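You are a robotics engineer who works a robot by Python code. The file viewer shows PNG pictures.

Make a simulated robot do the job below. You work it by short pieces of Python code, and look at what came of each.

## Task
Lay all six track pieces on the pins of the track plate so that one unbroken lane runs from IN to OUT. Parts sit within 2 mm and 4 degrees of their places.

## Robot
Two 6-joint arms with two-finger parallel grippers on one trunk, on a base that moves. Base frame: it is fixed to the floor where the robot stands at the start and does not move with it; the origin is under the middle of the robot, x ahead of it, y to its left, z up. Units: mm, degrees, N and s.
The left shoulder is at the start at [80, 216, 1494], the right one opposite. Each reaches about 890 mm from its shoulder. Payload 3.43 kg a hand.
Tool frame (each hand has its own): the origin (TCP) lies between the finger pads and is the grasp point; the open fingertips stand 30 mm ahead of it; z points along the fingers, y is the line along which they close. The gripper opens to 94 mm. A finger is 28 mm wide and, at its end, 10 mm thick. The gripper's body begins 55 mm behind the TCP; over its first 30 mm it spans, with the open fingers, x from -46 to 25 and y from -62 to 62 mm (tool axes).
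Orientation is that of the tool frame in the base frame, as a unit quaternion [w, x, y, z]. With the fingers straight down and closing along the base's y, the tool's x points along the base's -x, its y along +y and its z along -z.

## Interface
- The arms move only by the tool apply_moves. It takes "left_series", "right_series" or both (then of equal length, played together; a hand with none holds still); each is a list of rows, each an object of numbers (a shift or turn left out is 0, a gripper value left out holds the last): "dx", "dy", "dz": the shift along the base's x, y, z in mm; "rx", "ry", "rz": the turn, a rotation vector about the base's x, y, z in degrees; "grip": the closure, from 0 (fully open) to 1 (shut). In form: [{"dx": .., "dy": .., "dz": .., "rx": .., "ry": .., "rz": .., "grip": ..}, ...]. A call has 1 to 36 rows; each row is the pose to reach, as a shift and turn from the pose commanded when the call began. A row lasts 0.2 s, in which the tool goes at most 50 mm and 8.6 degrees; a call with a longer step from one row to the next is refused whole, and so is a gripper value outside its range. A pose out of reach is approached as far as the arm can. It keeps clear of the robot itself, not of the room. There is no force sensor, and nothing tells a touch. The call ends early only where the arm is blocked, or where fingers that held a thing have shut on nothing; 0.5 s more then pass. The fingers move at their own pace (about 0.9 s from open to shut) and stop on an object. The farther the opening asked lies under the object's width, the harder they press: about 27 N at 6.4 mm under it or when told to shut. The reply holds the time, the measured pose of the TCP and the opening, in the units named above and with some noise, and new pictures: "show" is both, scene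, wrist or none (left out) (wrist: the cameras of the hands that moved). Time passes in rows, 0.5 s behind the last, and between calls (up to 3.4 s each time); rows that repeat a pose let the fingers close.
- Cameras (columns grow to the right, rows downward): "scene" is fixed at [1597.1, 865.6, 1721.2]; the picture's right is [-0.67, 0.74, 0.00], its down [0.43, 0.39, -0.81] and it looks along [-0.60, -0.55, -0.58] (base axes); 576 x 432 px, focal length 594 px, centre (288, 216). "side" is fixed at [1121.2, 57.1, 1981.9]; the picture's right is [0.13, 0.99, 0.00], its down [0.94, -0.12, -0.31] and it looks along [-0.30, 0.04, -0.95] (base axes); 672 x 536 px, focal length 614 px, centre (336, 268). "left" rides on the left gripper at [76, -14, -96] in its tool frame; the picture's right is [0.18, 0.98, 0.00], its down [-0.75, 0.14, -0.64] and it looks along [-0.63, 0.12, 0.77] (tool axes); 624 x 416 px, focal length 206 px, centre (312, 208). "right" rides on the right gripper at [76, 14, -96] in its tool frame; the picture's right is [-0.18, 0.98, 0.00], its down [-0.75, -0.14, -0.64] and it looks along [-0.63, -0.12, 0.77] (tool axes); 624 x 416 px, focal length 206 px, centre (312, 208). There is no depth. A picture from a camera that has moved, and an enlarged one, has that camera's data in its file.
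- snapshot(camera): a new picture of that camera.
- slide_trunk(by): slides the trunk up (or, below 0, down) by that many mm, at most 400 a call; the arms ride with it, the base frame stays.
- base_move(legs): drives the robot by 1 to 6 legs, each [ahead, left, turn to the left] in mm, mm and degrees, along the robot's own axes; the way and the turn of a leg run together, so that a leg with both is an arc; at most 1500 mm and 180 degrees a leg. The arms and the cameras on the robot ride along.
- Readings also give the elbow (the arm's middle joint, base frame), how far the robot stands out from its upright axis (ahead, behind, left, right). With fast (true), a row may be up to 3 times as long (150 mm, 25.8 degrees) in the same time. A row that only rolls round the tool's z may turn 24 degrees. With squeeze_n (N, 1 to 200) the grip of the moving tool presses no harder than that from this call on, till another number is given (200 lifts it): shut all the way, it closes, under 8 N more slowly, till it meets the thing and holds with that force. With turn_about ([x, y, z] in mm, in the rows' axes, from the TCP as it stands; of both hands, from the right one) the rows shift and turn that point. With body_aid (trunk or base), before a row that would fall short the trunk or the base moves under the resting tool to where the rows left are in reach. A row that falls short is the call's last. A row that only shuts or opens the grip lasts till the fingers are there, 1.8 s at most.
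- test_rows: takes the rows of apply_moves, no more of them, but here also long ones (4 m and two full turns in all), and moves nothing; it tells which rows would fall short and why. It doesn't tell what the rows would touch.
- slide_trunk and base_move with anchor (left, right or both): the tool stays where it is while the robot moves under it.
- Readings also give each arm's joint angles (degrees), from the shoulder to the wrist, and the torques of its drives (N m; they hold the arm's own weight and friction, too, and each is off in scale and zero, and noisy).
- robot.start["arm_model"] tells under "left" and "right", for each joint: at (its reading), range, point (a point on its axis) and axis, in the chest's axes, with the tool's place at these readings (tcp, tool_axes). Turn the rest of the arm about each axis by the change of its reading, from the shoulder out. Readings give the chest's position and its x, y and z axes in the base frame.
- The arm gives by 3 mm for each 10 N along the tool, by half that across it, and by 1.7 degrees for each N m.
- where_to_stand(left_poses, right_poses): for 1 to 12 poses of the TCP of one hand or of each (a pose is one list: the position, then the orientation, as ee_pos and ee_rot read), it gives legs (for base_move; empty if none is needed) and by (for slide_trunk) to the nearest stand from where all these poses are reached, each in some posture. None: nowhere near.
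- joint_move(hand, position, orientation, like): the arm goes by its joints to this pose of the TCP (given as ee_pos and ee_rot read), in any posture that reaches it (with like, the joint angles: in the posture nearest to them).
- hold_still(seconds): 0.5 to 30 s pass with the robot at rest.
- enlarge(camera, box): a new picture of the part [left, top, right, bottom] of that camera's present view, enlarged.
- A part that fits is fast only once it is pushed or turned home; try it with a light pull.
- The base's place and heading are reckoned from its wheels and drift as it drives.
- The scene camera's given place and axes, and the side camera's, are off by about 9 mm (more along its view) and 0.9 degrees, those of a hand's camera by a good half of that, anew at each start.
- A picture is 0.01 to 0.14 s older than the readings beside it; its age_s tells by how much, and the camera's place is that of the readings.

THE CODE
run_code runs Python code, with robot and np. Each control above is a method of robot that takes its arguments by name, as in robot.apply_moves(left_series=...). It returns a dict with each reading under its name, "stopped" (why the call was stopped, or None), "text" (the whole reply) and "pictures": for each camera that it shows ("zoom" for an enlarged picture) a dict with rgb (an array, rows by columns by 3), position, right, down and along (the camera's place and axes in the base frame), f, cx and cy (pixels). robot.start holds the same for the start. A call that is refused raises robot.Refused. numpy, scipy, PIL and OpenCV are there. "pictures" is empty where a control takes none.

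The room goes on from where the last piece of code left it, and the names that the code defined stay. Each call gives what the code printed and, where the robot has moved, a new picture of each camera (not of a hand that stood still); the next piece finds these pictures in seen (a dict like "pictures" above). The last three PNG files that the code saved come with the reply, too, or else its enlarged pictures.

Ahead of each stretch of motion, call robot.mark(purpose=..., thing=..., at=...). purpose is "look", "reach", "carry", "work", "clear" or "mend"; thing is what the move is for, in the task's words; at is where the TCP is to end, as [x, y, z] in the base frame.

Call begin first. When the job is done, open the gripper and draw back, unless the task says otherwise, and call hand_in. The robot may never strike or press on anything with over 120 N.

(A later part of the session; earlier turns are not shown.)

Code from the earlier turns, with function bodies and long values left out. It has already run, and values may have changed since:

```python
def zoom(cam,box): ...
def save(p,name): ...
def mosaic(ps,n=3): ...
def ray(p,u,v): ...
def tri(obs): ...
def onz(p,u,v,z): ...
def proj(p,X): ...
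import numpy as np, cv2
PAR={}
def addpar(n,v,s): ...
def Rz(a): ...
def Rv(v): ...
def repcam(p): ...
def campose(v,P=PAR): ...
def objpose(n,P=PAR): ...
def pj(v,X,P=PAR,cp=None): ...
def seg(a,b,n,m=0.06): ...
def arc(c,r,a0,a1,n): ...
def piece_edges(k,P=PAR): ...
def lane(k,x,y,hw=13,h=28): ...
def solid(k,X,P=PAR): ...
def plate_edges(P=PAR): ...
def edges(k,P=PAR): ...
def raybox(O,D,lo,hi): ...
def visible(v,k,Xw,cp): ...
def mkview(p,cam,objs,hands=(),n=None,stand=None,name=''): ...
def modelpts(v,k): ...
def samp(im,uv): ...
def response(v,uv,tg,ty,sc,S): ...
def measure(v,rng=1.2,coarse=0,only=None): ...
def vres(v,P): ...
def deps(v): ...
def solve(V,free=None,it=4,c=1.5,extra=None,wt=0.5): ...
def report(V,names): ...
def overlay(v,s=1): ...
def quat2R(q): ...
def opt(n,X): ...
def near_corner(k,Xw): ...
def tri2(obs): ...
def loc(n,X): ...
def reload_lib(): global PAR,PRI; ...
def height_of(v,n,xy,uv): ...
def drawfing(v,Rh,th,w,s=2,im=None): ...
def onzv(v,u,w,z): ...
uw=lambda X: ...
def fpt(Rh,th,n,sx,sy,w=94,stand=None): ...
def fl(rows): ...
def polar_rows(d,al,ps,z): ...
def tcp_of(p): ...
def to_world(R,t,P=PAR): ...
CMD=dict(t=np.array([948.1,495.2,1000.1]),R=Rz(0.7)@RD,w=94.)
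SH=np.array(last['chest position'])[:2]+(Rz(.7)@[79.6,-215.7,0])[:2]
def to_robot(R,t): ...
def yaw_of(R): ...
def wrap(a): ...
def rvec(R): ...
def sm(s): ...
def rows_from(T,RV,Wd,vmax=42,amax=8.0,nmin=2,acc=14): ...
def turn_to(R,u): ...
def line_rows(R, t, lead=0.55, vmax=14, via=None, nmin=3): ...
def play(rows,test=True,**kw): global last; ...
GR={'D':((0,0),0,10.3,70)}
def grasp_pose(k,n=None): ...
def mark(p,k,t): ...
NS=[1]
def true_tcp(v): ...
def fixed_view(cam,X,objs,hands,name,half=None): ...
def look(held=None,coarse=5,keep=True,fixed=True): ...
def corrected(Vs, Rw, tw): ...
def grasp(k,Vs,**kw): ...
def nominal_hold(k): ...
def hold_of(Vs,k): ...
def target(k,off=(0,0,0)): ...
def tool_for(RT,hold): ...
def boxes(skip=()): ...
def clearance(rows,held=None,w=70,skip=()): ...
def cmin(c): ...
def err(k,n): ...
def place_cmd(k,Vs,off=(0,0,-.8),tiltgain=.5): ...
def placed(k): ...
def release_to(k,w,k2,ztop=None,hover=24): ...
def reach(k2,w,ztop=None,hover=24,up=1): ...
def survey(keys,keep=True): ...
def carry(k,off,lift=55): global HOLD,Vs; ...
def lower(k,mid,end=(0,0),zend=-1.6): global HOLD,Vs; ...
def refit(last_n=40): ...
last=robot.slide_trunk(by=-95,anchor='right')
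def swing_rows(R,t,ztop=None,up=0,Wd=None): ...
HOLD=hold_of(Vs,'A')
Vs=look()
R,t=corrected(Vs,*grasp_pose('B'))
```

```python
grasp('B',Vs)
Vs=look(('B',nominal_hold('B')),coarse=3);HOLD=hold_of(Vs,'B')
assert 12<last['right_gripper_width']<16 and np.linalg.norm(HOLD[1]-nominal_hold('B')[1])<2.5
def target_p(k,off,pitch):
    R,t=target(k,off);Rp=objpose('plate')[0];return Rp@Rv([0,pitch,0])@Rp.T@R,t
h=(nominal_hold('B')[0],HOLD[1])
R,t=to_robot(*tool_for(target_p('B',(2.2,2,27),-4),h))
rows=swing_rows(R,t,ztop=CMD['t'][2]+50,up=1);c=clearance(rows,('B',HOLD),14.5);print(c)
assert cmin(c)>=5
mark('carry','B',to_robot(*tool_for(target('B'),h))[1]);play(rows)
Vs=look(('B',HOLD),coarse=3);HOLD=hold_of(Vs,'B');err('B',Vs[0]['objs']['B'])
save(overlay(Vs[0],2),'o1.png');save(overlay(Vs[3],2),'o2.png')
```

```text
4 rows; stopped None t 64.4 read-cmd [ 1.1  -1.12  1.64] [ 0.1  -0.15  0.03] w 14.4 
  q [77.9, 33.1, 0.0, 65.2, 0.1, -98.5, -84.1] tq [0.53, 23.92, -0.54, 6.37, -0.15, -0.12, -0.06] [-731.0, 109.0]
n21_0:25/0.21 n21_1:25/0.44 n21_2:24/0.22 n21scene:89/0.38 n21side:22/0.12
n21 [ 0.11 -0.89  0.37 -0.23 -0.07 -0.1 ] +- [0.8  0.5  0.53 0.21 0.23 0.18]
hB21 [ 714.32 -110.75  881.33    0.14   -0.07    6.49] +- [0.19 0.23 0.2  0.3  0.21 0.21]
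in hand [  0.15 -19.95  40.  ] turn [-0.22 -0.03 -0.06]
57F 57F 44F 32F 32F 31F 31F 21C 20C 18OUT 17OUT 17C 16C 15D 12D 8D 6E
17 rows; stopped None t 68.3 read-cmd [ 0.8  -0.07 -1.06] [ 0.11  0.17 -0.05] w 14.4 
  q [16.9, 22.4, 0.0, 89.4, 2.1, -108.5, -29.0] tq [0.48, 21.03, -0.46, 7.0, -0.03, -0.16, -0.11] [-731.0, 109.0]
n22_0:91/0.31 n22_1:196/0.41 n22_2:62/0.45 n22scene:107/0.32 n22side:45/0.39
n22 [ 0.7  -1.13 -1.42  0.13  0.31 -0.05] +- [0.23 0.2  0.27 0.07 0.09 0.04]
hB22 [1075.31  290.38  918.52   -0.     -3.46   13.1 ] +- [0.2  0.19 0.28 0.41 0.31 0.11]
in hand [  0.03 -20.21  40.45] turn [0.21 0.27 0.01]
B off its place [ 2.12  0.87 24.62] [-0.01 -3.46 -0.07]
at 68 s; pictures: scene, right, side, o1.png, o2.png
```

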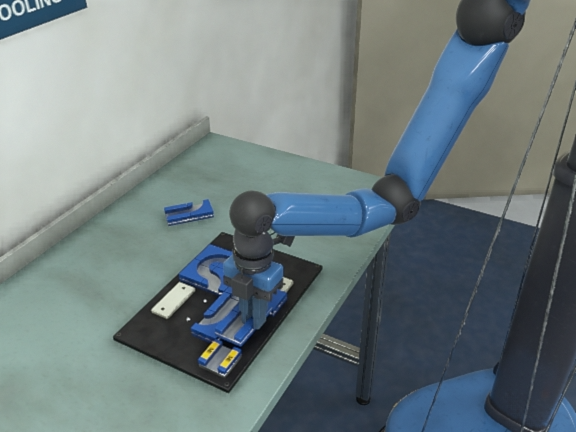

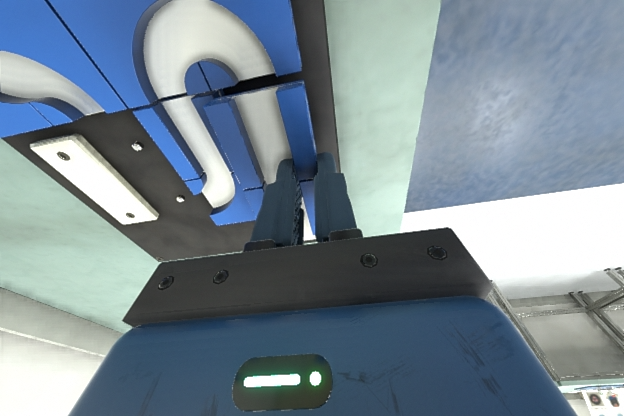

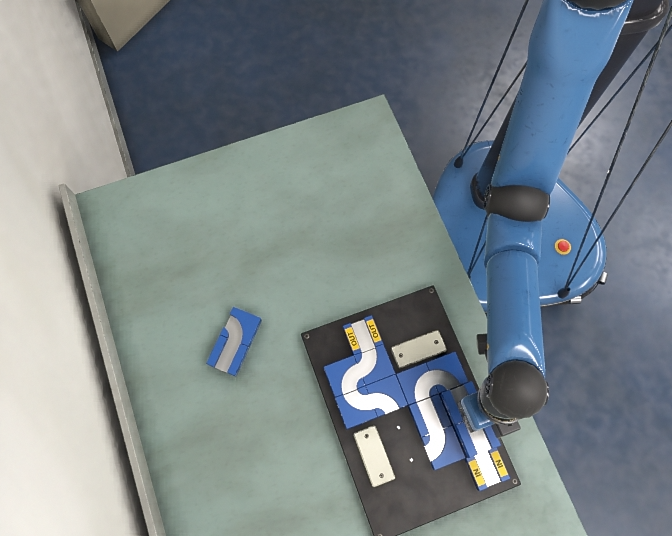

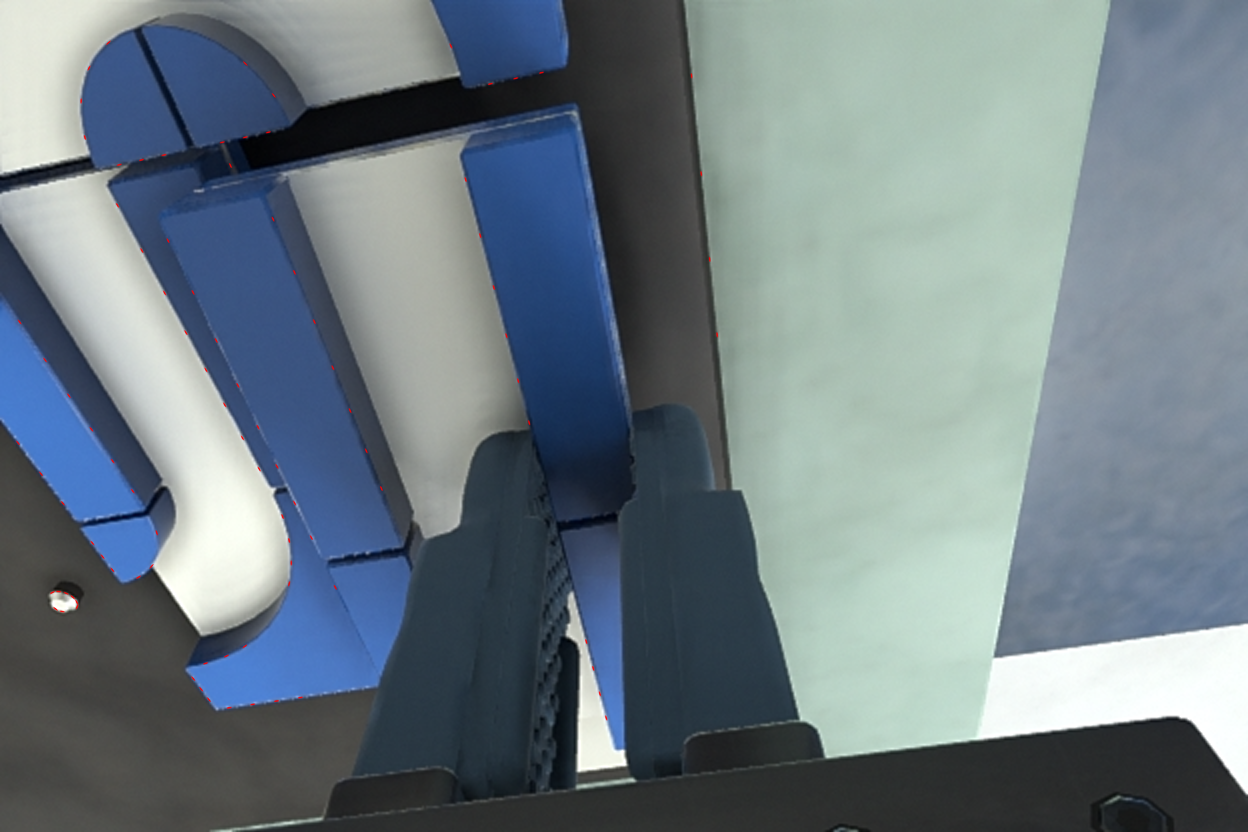

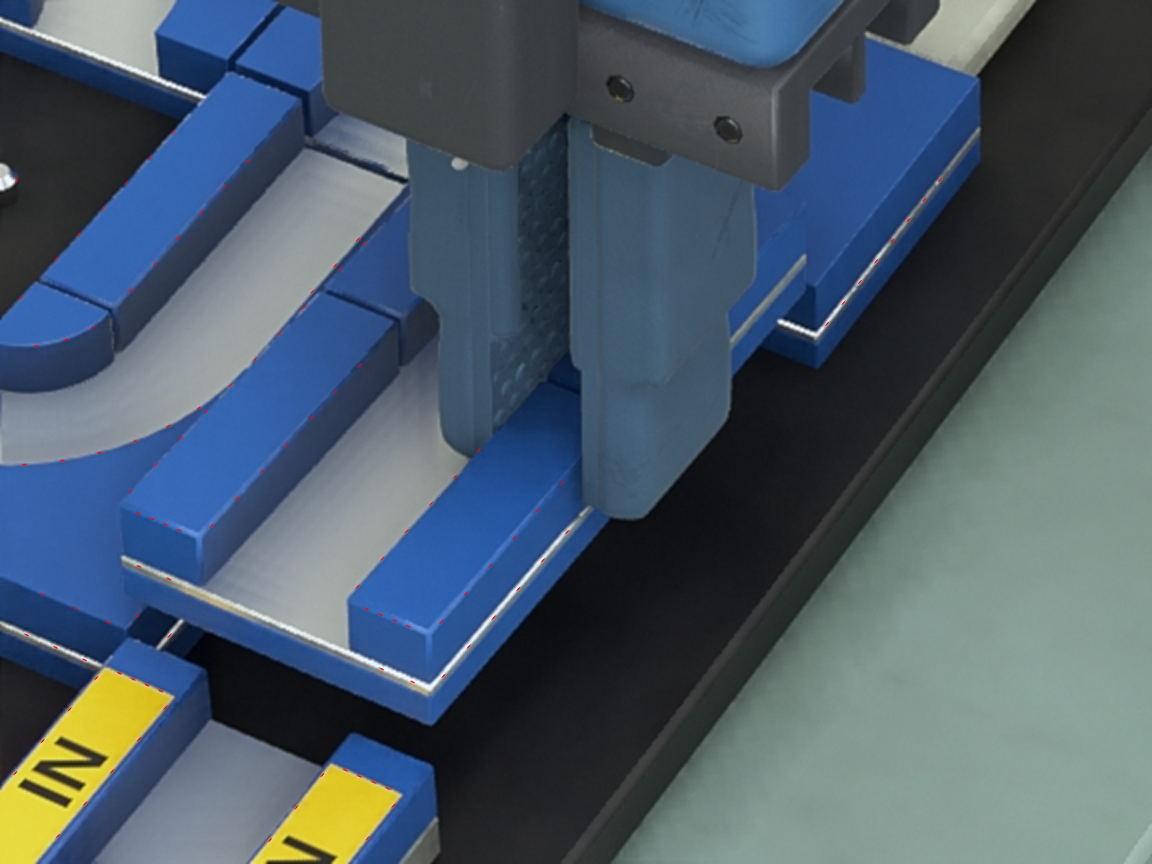

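```python
def path_rows(k,Vs,WP,gain=.6):
    rows=[]
    for x,y,z,p in WP:
        Rw,tw=tool_for(target_p(k,(x,y,z),p),HOLD);R1,t1=corrected(Vs,Rw,tw);R0,t0=to_robot(Rw,tw)
        t=t0+gain*(t1-t0)-CMD['t'];r=rvec(Rv(gain*rvec(R1@R0.T))@R0@CMD['R'].T)
        rows.append(dict(dx=t[0],dy=t[1],dz=t[2],rx=r[0],ry=r[1],rz=r[2]))
    return fl(rows)
rows=path_rows('B',Vs,[(2,1.8,22,-3.6),(1.6,1.8,18.3,-3.6),(-.7,1.6,17.2,-3.6),(-.7,1.2,14,-2),(-.5,.6,11,-.5),(-.1,.1,7.5,0)])
play(rows)
Vs=look(('B',HOLD),coarse=3);HOLD=hold_of(Vs,'B');e=err('B',Vs[0]['objs']['B'])
save(overlay(Vs[3],2),'o2.png')
```

```text
6 rows; stopped None t 69.9 read-cmd [-0.65 -0.86 -0.49] [-0.12  0.03 -0.1 ] w 14.4 
  q [16.4, 23.4, 0.0, 84.8, 0.2, -107.9, -29.1] tq [0.45, 20.66, -0.37, 6.79, -0.21, -0.3, -0.09] [-731.0, 109.0]
n23_0:83/0.35 n23_1:185/0.42 n23_2:56/0.38 n23scene:91/0.26 n23side:32/0.37
n23 [-0.77 -1.14 -0.5  -0.04  0.18 -0.05] +- [0.27 0.2  0.25 0.07 0.09 0.06]
hB23 [1072.5   288.59  902.      0.15   -0.15   13.22] +- [0.21 0.21 0.29 0.45 0.32 0.14]
in hand [ -0.39 -20.07  40.26] turn [-0.06  0.1  -0.05]
B off its place [-1.02 -0.23  8.1 ] [ 0.15 -0.15  0.05]
at 70 s; pictures: scene, right, side, o2.png
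```

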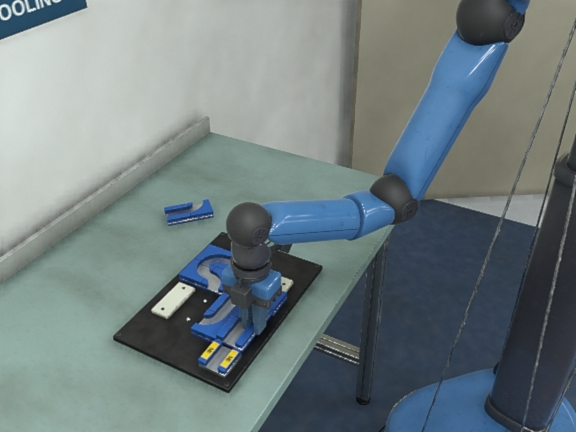

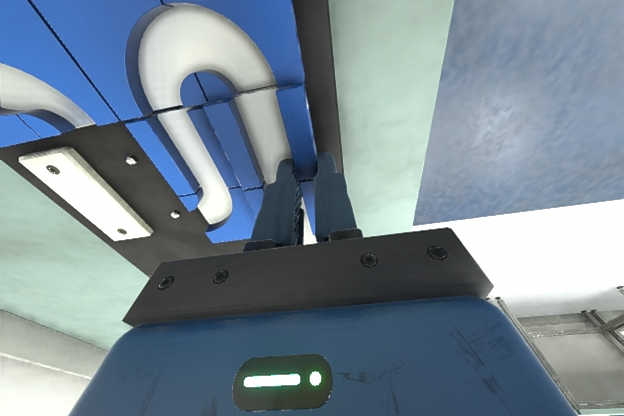

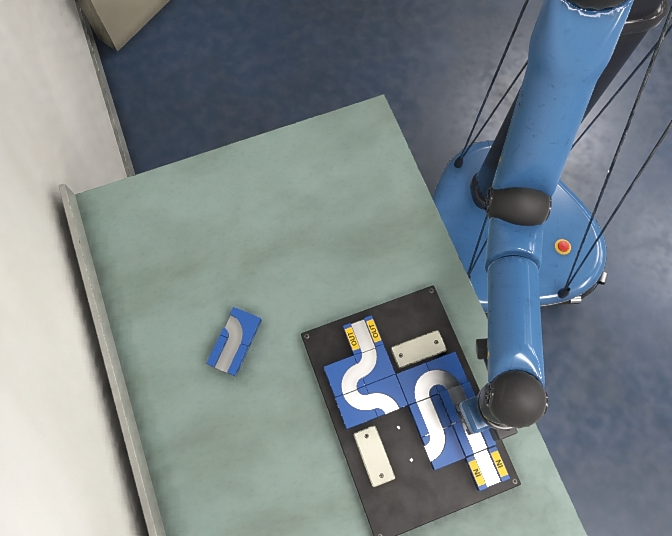

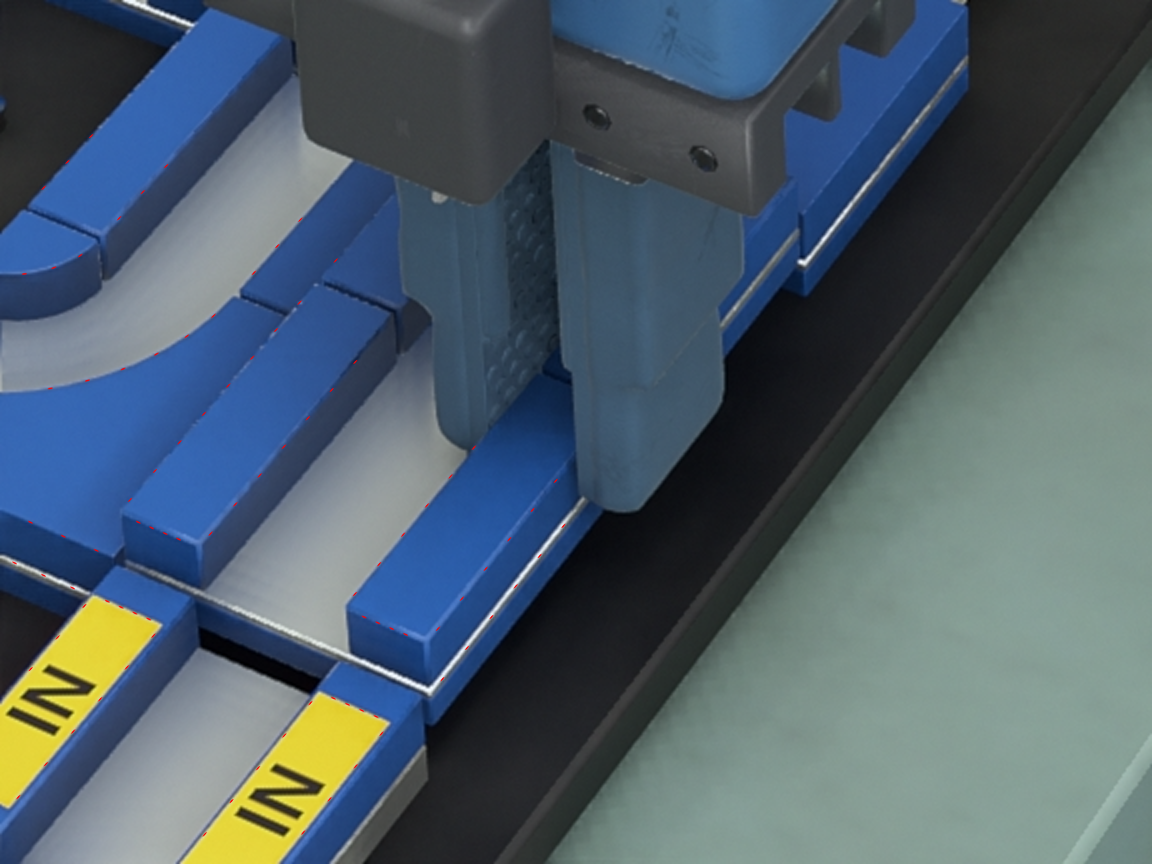

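```python
play(path_rows('B',Vs,[(-.1,.1,5.5,0),(-.1,.1,2.6,0),(-.1,.1,0,0),(-.1,.1,-1.8,0)],gain=.75))
Vs=look(('B',HOLD),coarse=3);HOLD=hold_of(Vs,'B');e=err('B',Vs[0]['objs']['B'])
save(overlay(Vs[3],2),'o2.png')
```

```text
4 rows; stopped None t 71.0 read-cmd [ 1.31 -0.71  1.55] [ 0.18 -0.   -0.15] w 14.4 
  q [16.2, 23.5, 0.0, 83.2, 0.2, -106.5, -29.0] tq [0.07, 19.8, -0.48, 6.07, -0.12, -0.25, -0.11] [-731.0, 109.0]
n24_0:85/0.56 n24_1:181/0.52 n24_2:50/0.38 n24scene:88/0.34 n24side:36/0.31
n24 [ 0.27 -1.02  1.03  0.07  0.15 -0.04] +- [0.22 0.18 0.24 0.08 0.09 0.05]
hB24 [1073.94  288.92  893.46   -0.51   -0.54   13.16] +- [0.23 0.28 0.36 0.61 0.46 0.19]
in hand [ -0.14 -20.29  40.26] turn [ 0.55 -0.43 -0.04]
B off its place [ 0.45 -0.24 -0.45] [-0.51 -0.54 -0.01]
at 71 s; pictures: scene, right, side, o2.png
```

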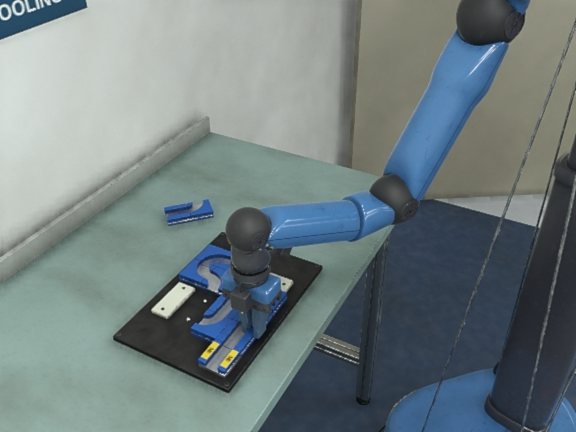

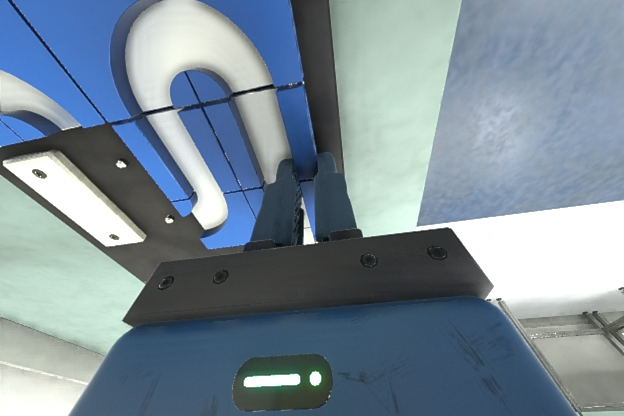

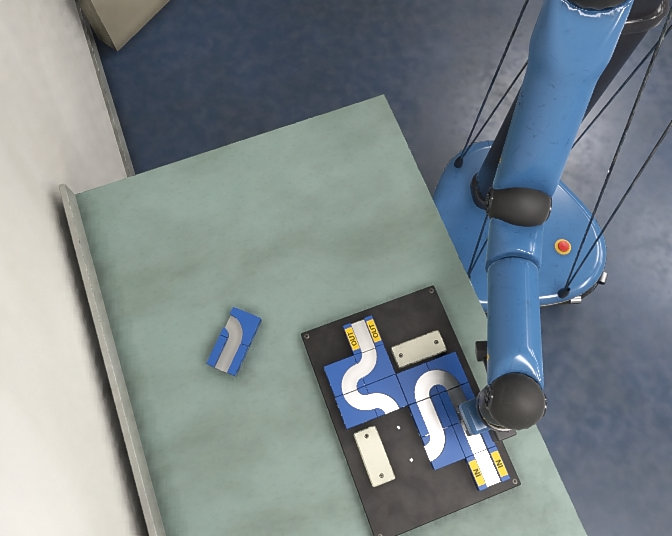

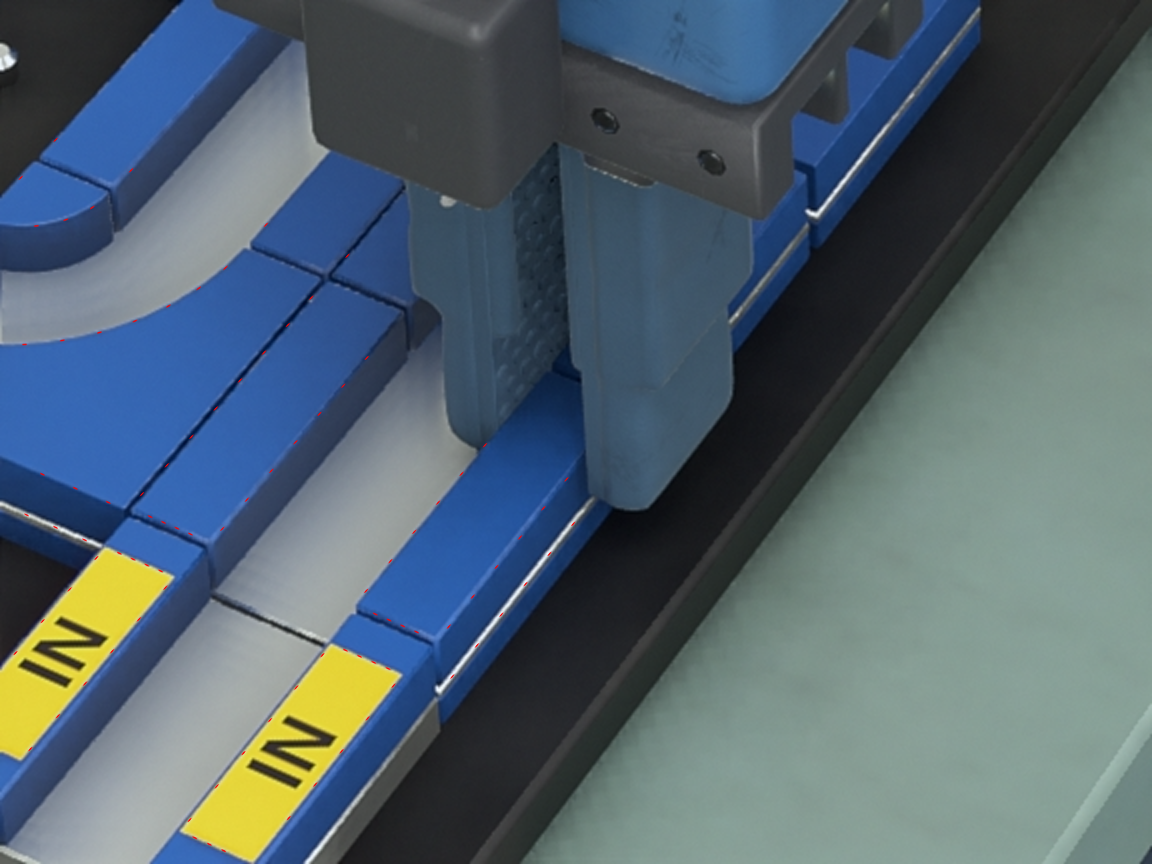

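```python
release_to('B',23.5,'F',ztop=CMD['t'][2]+32,hover=19)
Vn=survey('BDE');Vs=look()
R,t=corrected(Vs,*grasp_pose('F'));print(t-CMD['t'],rvec(R@CMD['R'].T))
save(drawfing(Vs[0],*grasp_pose('F'),23.5,2,overlay(Vs[0],2)),'o1.png')
# dry test of the later carry
R2,t2=to_robot(*tool_for(target('F',(2,-2,25)),nominal_hold('F')))
rows=swing_rows(R2,t2,ztop=CMD['t'][2]+33,up=1);rows.append(dict(rows[-1],dz=rows[-1]['dz']-27));print(robot.test_rows(right_series=rows)['text'],rows[-1])
```

```text
1 rows; stopped None t 71.7 read-cmd [1.11 0.69 1.25] [ 0.28  0.13 -0.04] w 23.2 
  q [16.2, 23.5, 0.0, 83.0, 0.1, -106.5, -29.0] tq [0.03, 19.54, -0.43, 6.65, -0.2, -0.13, -0.09] [-731.0, 109.0]
0B 6B 22B 23B 23A 23A 23A 23C 23C 23C 43plate 26F 18F 12F
14 rows; stopped None t 75.5 read-cmd [ 3.34  1.36 -0.62] [ 0.14 -0.06 -0.08] w 23.2 
  q [59.3, 48.7, 0.0, 40.0, 0.1, -88.9, -29.3] tq [0.31, 28.19, -0.55, 6.52, -0.12, -0.15, -0.06] [-731.0, 109.0]
svBscene:244/0.25 svBside:134/0.25 svDscene:274/0.29 svDside:164/0.22 svEscene:258/0.24 svEside:131/0.25
B off its place [ 0.44 -0.02 -0.67] [ 0.15  0.   -0.09]
D off its place [-0.36  0.3  -0.45] [ 0.01 -0.   -0.03]
E off its place [ 0.47  0.04 -0.55] [-0.15 -0.19 -0.1 ]
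n25_0:35/0.24 n25_1:35/0.20 n25_2:81/0.34 n25scene:77/0.34
n25 [ 1.25  0.13 -0.53  0.16 -0.06 -0.08] +- [0.21 0.34 0.17 0.11 0.08 0.04]
[ -1.29  -0.32 -18.39] [-0.16  0.06  0.08]
every row is in reach {'dx': 182.53510120638623, 'dy': 238.31161783525476, 'dz': -8.70928459263314, 'rx': -0.07208379235437419, 'ry': -0.07260019974612467, 'rz': -137.29152678876702}
at 76 s; pictures: scene, right, side, o1.png
```

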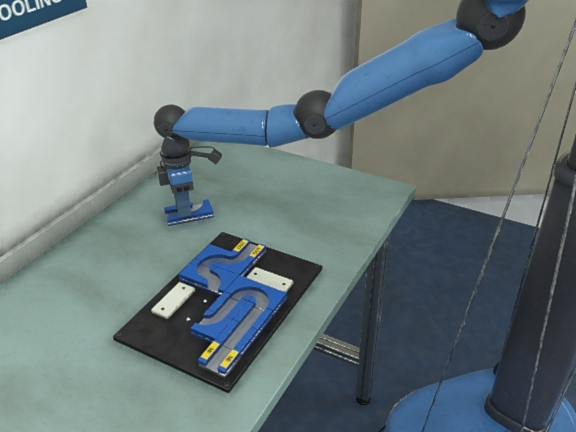

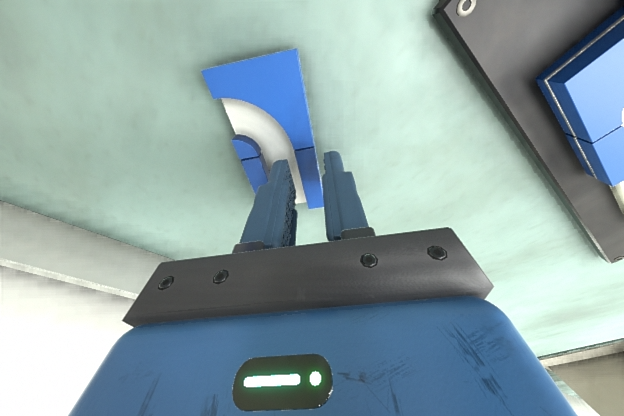

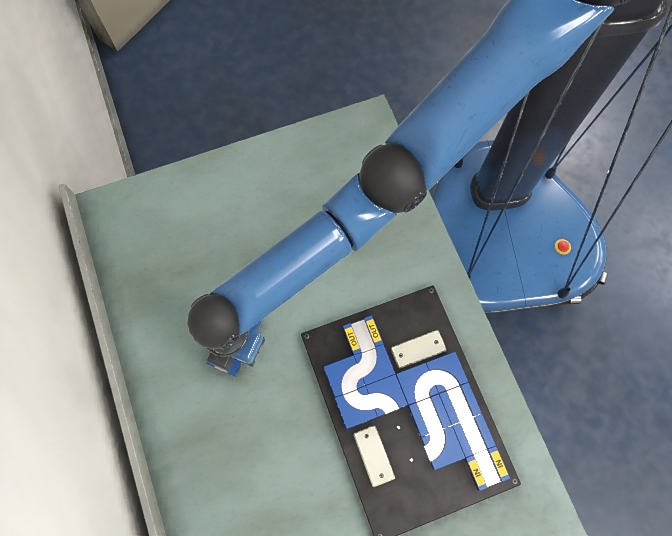

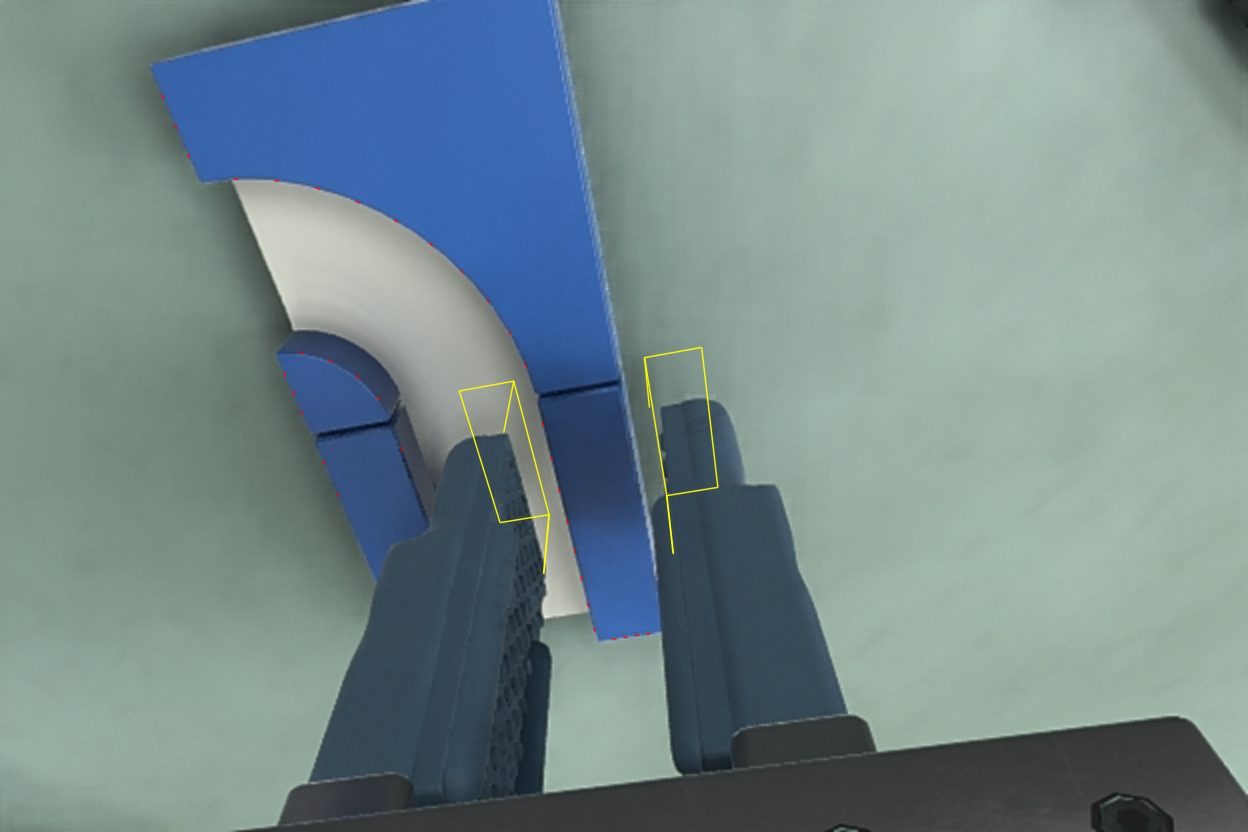

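```python
GR['F']=((12,20.25),0,10.2,23.5)
grasp('F',Vs)
Vs=look(('F',nominal_hold('F')),coarse=3);HOLD=hold_of(Vs,'F')
assert 12<last['right_gripper_width']<16 and np.linalg.norm(HOLD[1]-nominal_hold('F')[1])<2.5
carry('F',(2,-2,25),lift=52)
```

```text
4 rows; stopped None t 77.1 read-cmd [ 1.84 -0.55 -0.23] [-0.28 -0.08 -0.16] w 14.5 
  q [59.5, 48.4, 0.0, 37.3, -0.3, -85.3, -29.5] tq [0.75, 27.41, -0.39, 6.38, -0.14, -0.21, -0.11] [-731.0, 109.0]
n26_0:26/0.31 n26_1:26/0.13 n26_2:53/0.28 n26scene:81/0.35
n26 [ 0.26 -0.06 -0.26 -0.04  0.04 -0.14] +- [0.43 0.5  0.35 0.16 0.16 0.07]
hF26 [886.21 -93.01 881.4   -0.16  -0.09 -29.67] +- [0.38 0.49 0.37 0.38 0.28 0.27]
in hand [ 11.31 -20.03  40.6 ] turn [-0.06 -0.08  0.07]
76plate 76plate 71plate 52plate 43plate 40plate 31C 22C 22C 22C 22C 22A 22A 22A 22A 22A 21A 19A 15A 11A 8E
21 rows; stopped None t 82.1 read-cmd [ 2.2  -0.08  0.08] [0.37 0.01 0.11] w 14.5 
  q [30.2, 39.6, 0.0, 60.5, 0.2, -100.2, 136.9] tq [0.37, 26.0, -0.47, 7.22, -0.07, -0.25, -0.1] [-731.0, 109.0]
n27_0:151/0.35 n27_1:225/0.46 n27_2:101/0.30 n27scene:180/0.26 n27side:6/0.43
n27 [ 0.82 -0.62  0.34  0.09 -0.11  0.07] +- [0.19 0.24 0.15 0.06 0.06 0.04]
hF27 [1102.66  178.13  919.26   -0.06    0.45 -166.94] +- [0.15 0.14 0.16 0.35 0.17 0.14]
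in hand [ 11.56 -20.09  40.48] turn [-0.    0.33  0.25]
F off its place [ 3.17 -2.66 25.36] [ 0.06 -0.45 -0.11]
at 82 s; pictures: scene, right, side, o1.png, o2.png
```

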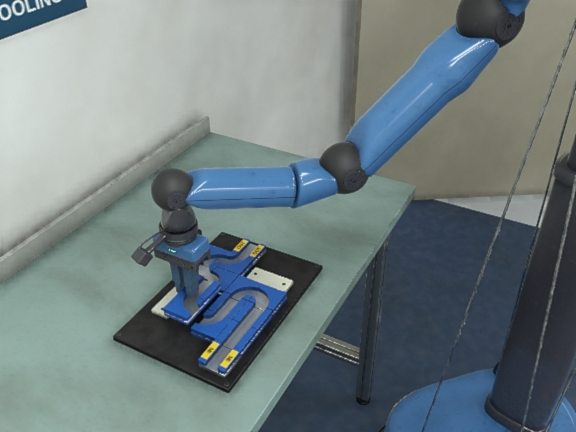

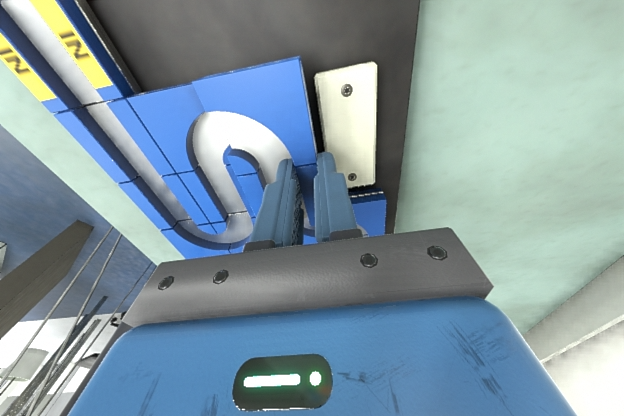

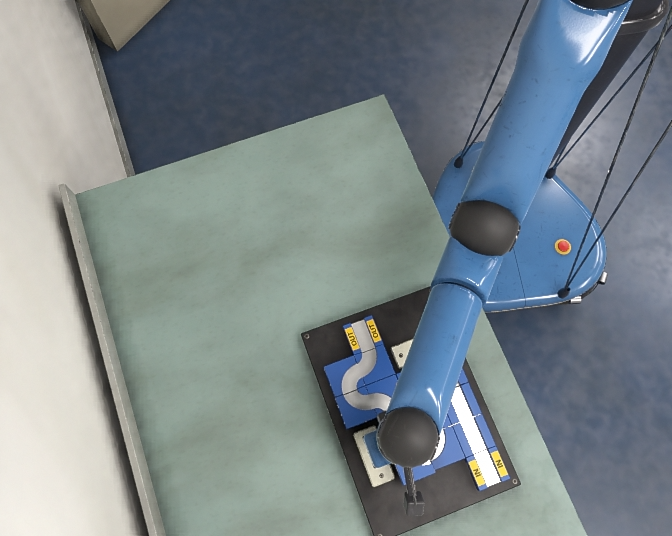

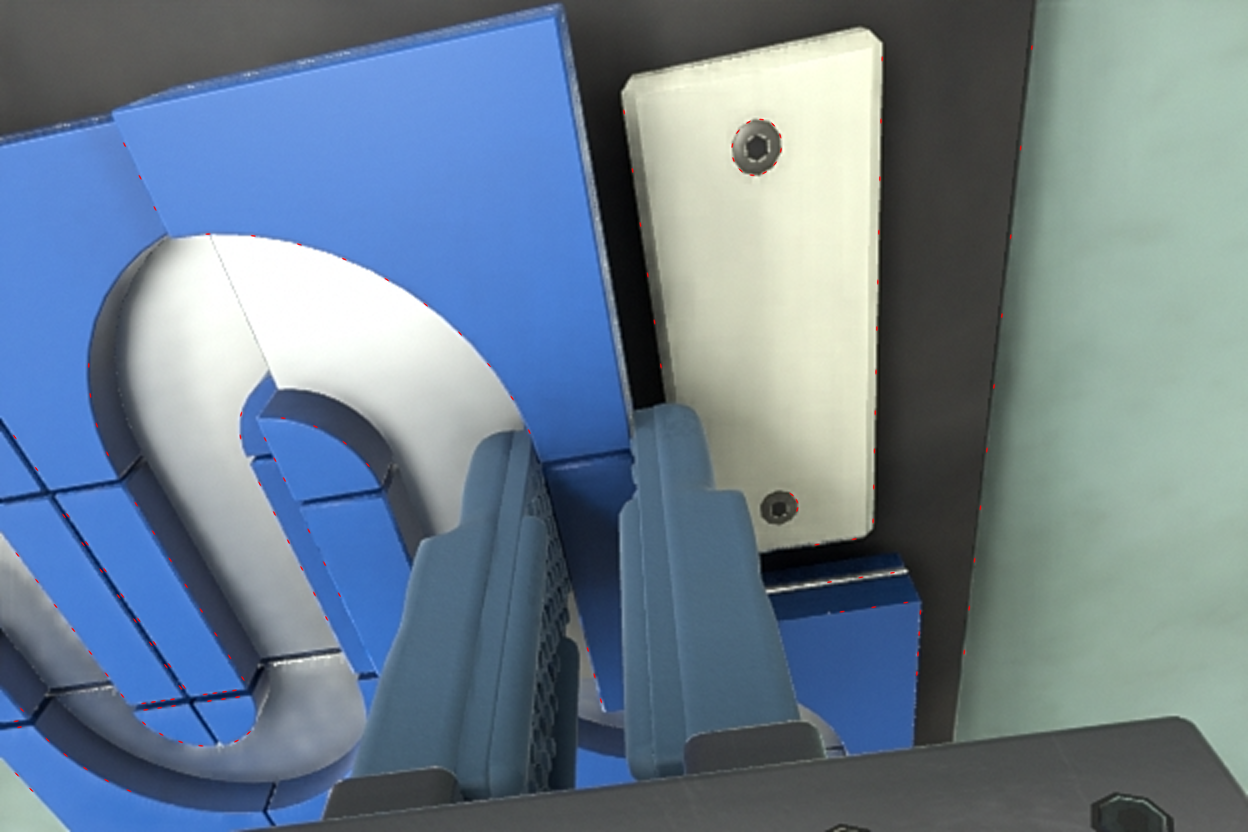

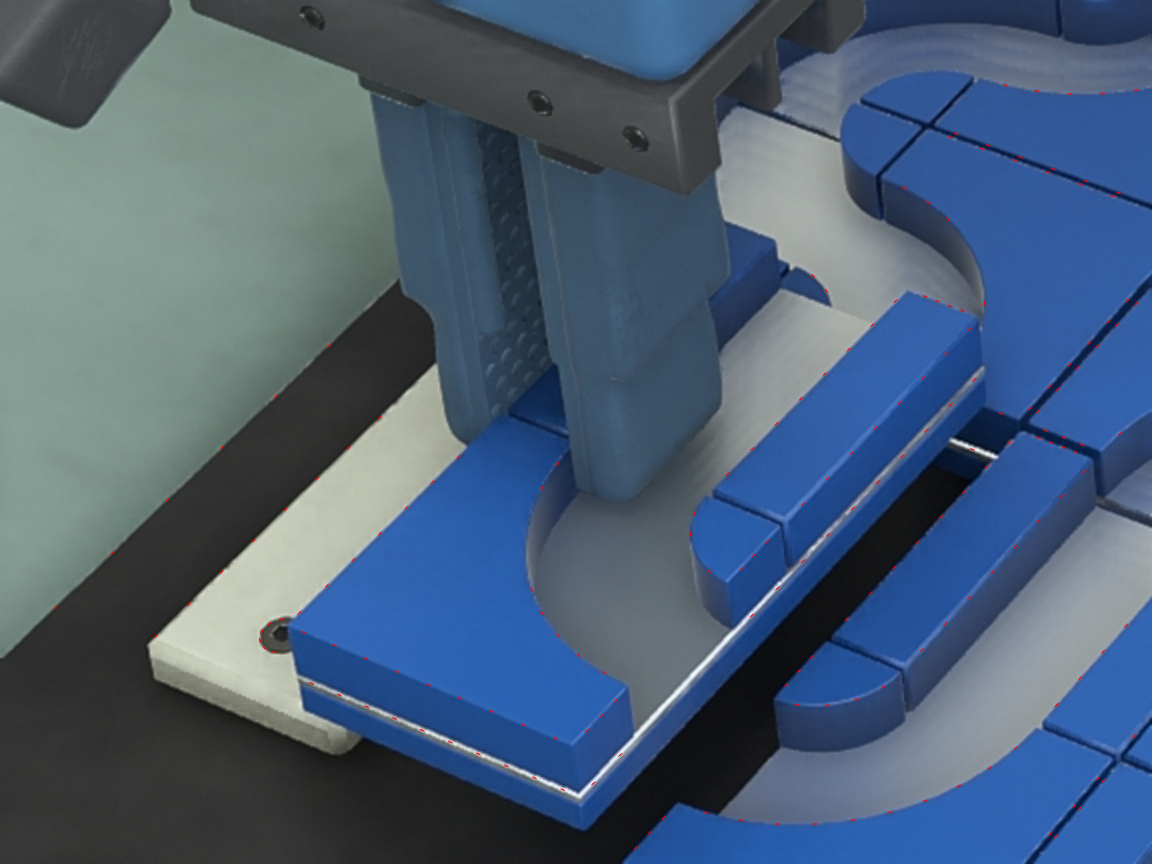

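```python
play(path_rows('F',Vs,[(2.6,-2.3,22.5,-.2),(2,-1.8,18.5,0),(1.4,-1.2,14.5,0),(.6,-.5,10.8,0),(.1,-.1,7.3,0),(.1,-.1,4,0),(.1,-.1,.8,0),(.1,-.1,-1.7,0)],gain=.6))
Vs=look(('F',HOLD),coarse=3);HOLD=hold_of(Vs,'F');e=err('F',Vs[0]['objs']['F'])
save(overlay(Vs[3],2),'o2.png')
```

```text
8 rows; stopped None t 84.0 read-cmd [0.84 0.29 0.16] [ 0.15 -0.3  -0.14] w 14.5 
  q [30.0, 38.6, 0.0, 57.6, -0.2, -96.4, 137.0] tq [-0.02, 22.36, -0.51, 5.43, 0.26, -0.35, -0.1] [-731.0, 109.0]
n28_0:118/0.32 n28_1:193/0.42 n28_2:88/0.25 n28scene:188/0.24 n28side:12/0.20
n28 [-0.23  0.23  1.7  -0.07 -0.24 -0.03] +- [0.19 0.21 0.15 0.06 0.08 0.05]
hF28 [1098.71  180.27  893.38    0.16    0.22 -166.98] +- [0.15 0.13 0.16 0.4  0.18 0.15]
in hand [ 11.46 -20.06  40.54] turn [-0.    0.41  0.33]
F off its place [-0.19  0.32 -0.52] [-0.16 -0.22 -0.15]
at 84 s; pictures: scene, right, side, o2.png
```

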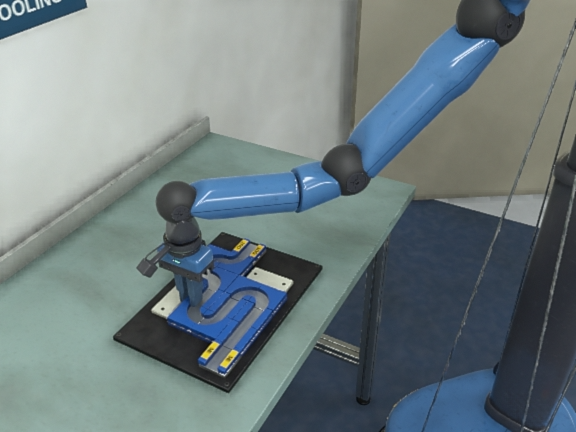

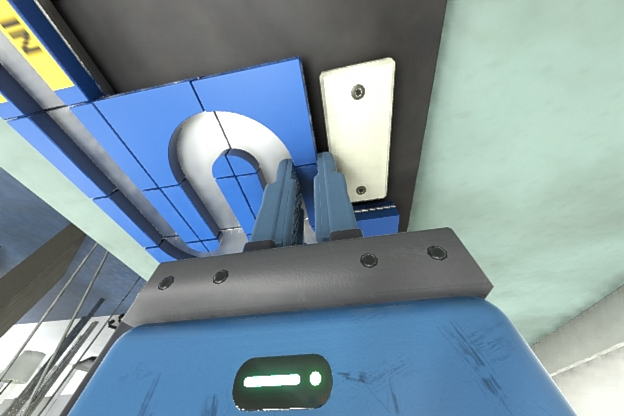

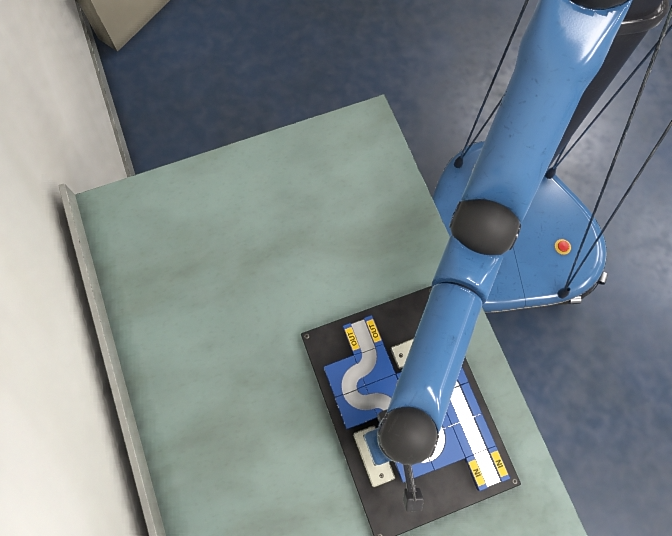

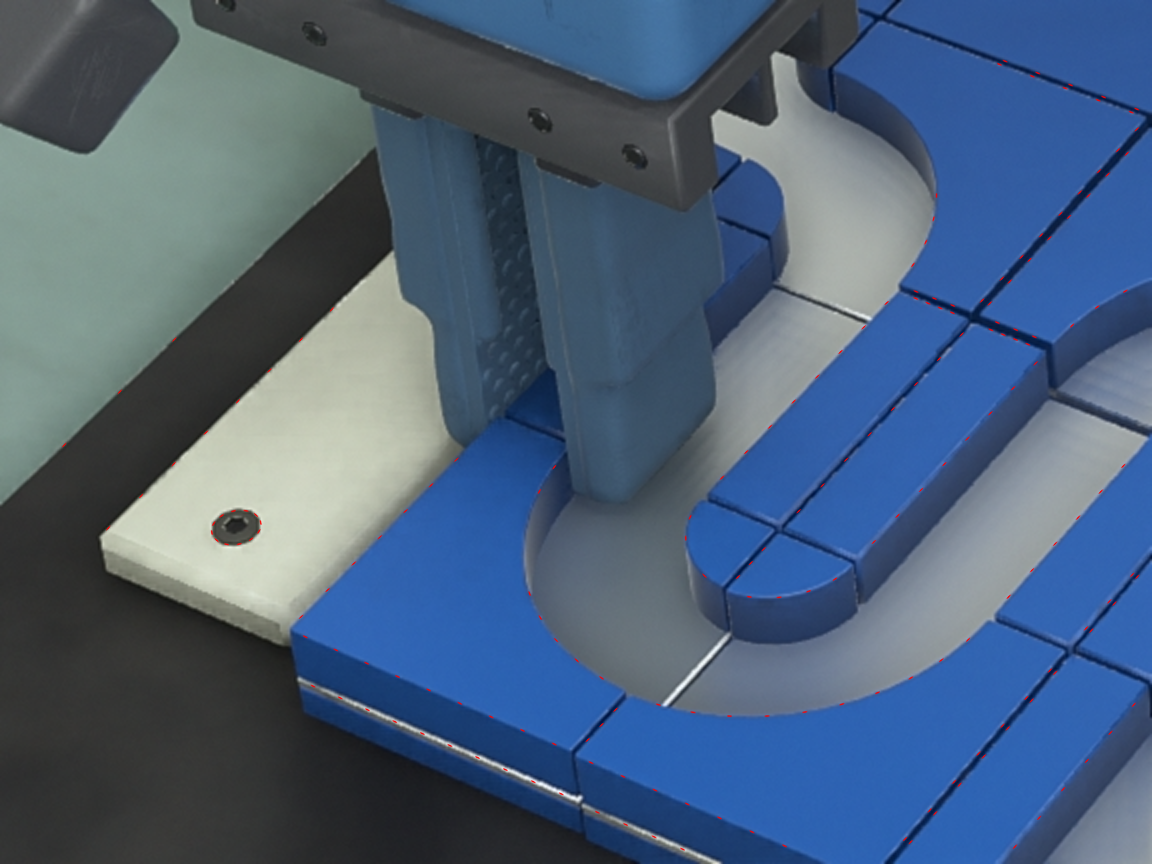

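```python
placed('F');a=np.radians(-62);t=np.array([*(SH+565*np.array([np.cos(a),np.sin(a)])),1015.])
rows=swing_rows(Rz(0)@CMD['R'],t,ztop=1015,up=1,Wd=(94,.35));print(clearance(rows,None,23.5))
mark('clear','F',t);play([dict(grip=1-23.5/94)]+rows)
Vn=survey('ABCDEF')
save(zoom('side',(290,280,540,530)),'f1.png');save(zoom('scene',(130,225,330,385)),'f2.png')
```

```text
0F 5F 30F 61F 75F 75A 75C 75C 75C 85C 96plate 102plate 109plate
14 rows; stopped None t 88.4 read-cmd [ 0.52 -0.12  0.5 ] [0.11 0.04 0.08] w 93.8 
  q [62.6, 38.8, 0.0, 72.3, -0.4, -111.1, 104.2] tq [0.43, 25.5, -0.47, 5.94, -0.08, -0.08, -0.09] [-731.0, 109.0]
svAscene:345/0.32 svAside:132/0.27 svBscene:253/0.29 svBside:139/0.25 svCscene:308/0.32 svCside:139/0.15 svDscene:289/0.31 svDside:178/0.27 svEscene:310/0.31 svEside:156/0.26 svFscene:286/0.24 svFside:145/0.27
A off its place [-0.03 -0.33 -0.38] [-0.02  0.04  0.34]
B off its place [ 0.43 -0.01 -0.68] [ 0.18  0.01 -0.09]
C off its place [-0.17 -0.3  -0.34] [-0.05 -0.01  0.31]
D off its place [-0.37  0.3  -0.45] [-0.02  0.04 -0.03]
E off its place [ 0.44  0.16 -0.6 ] [ 0.04 -0.18 -0.17]
F off its place [-0.09  0.31 -0.51] [-0.1  -0.22 -0.08]
at 88 s; pictures: scene, right, side, f1.png, f2.png
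```

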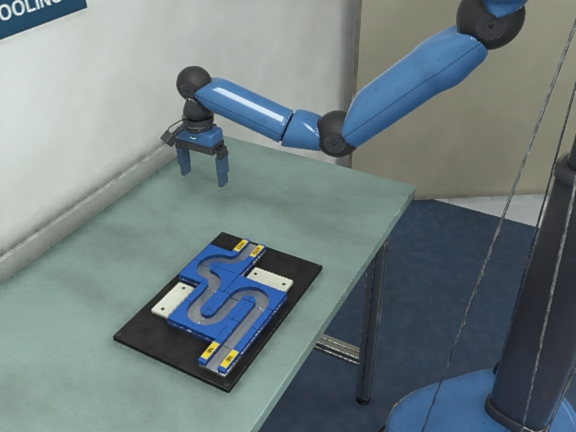

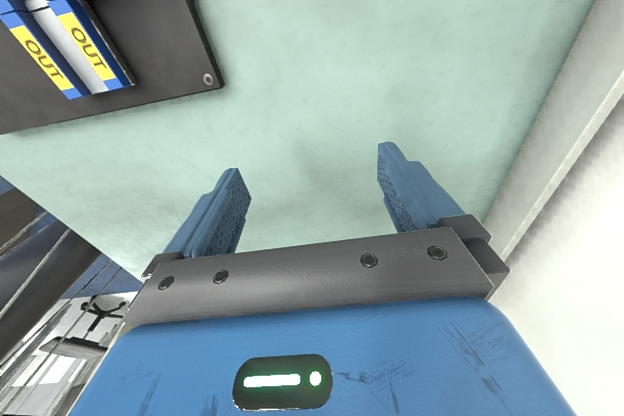

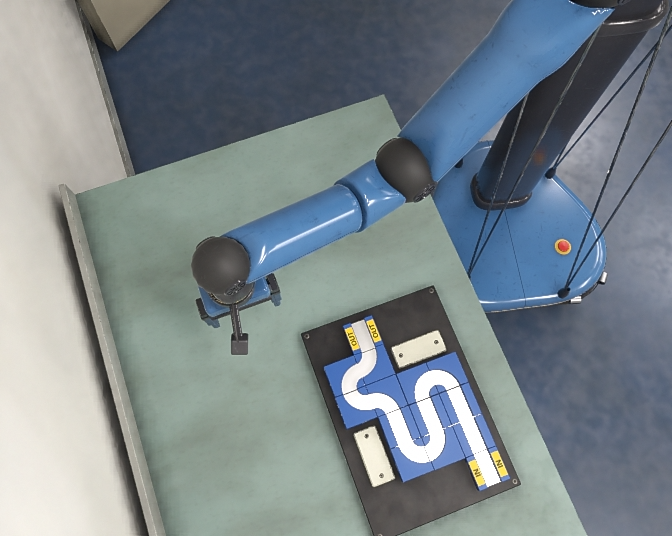

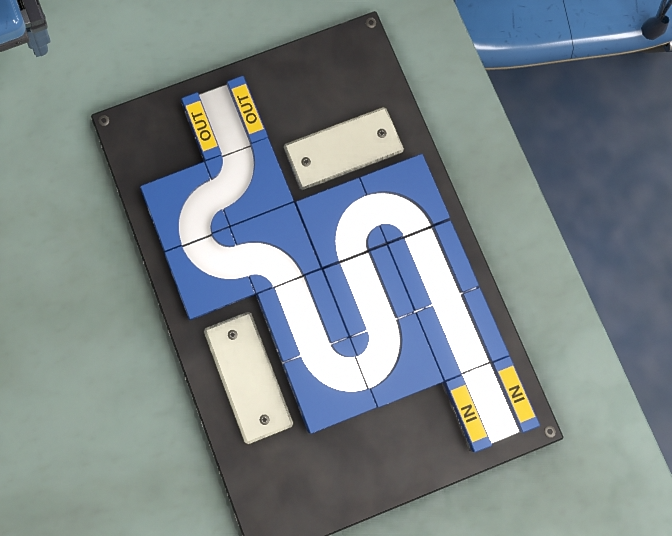

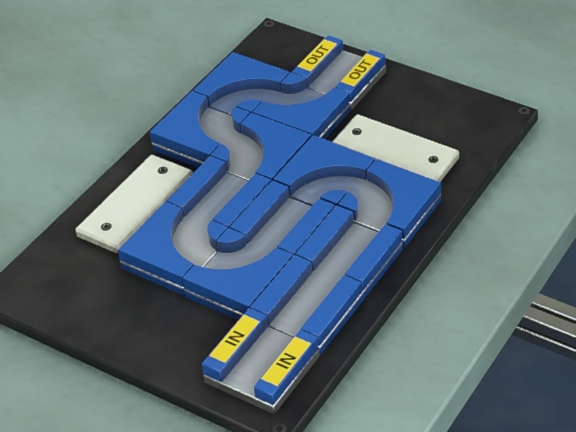

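Request:
hand_in()

```text
Handed in.
```

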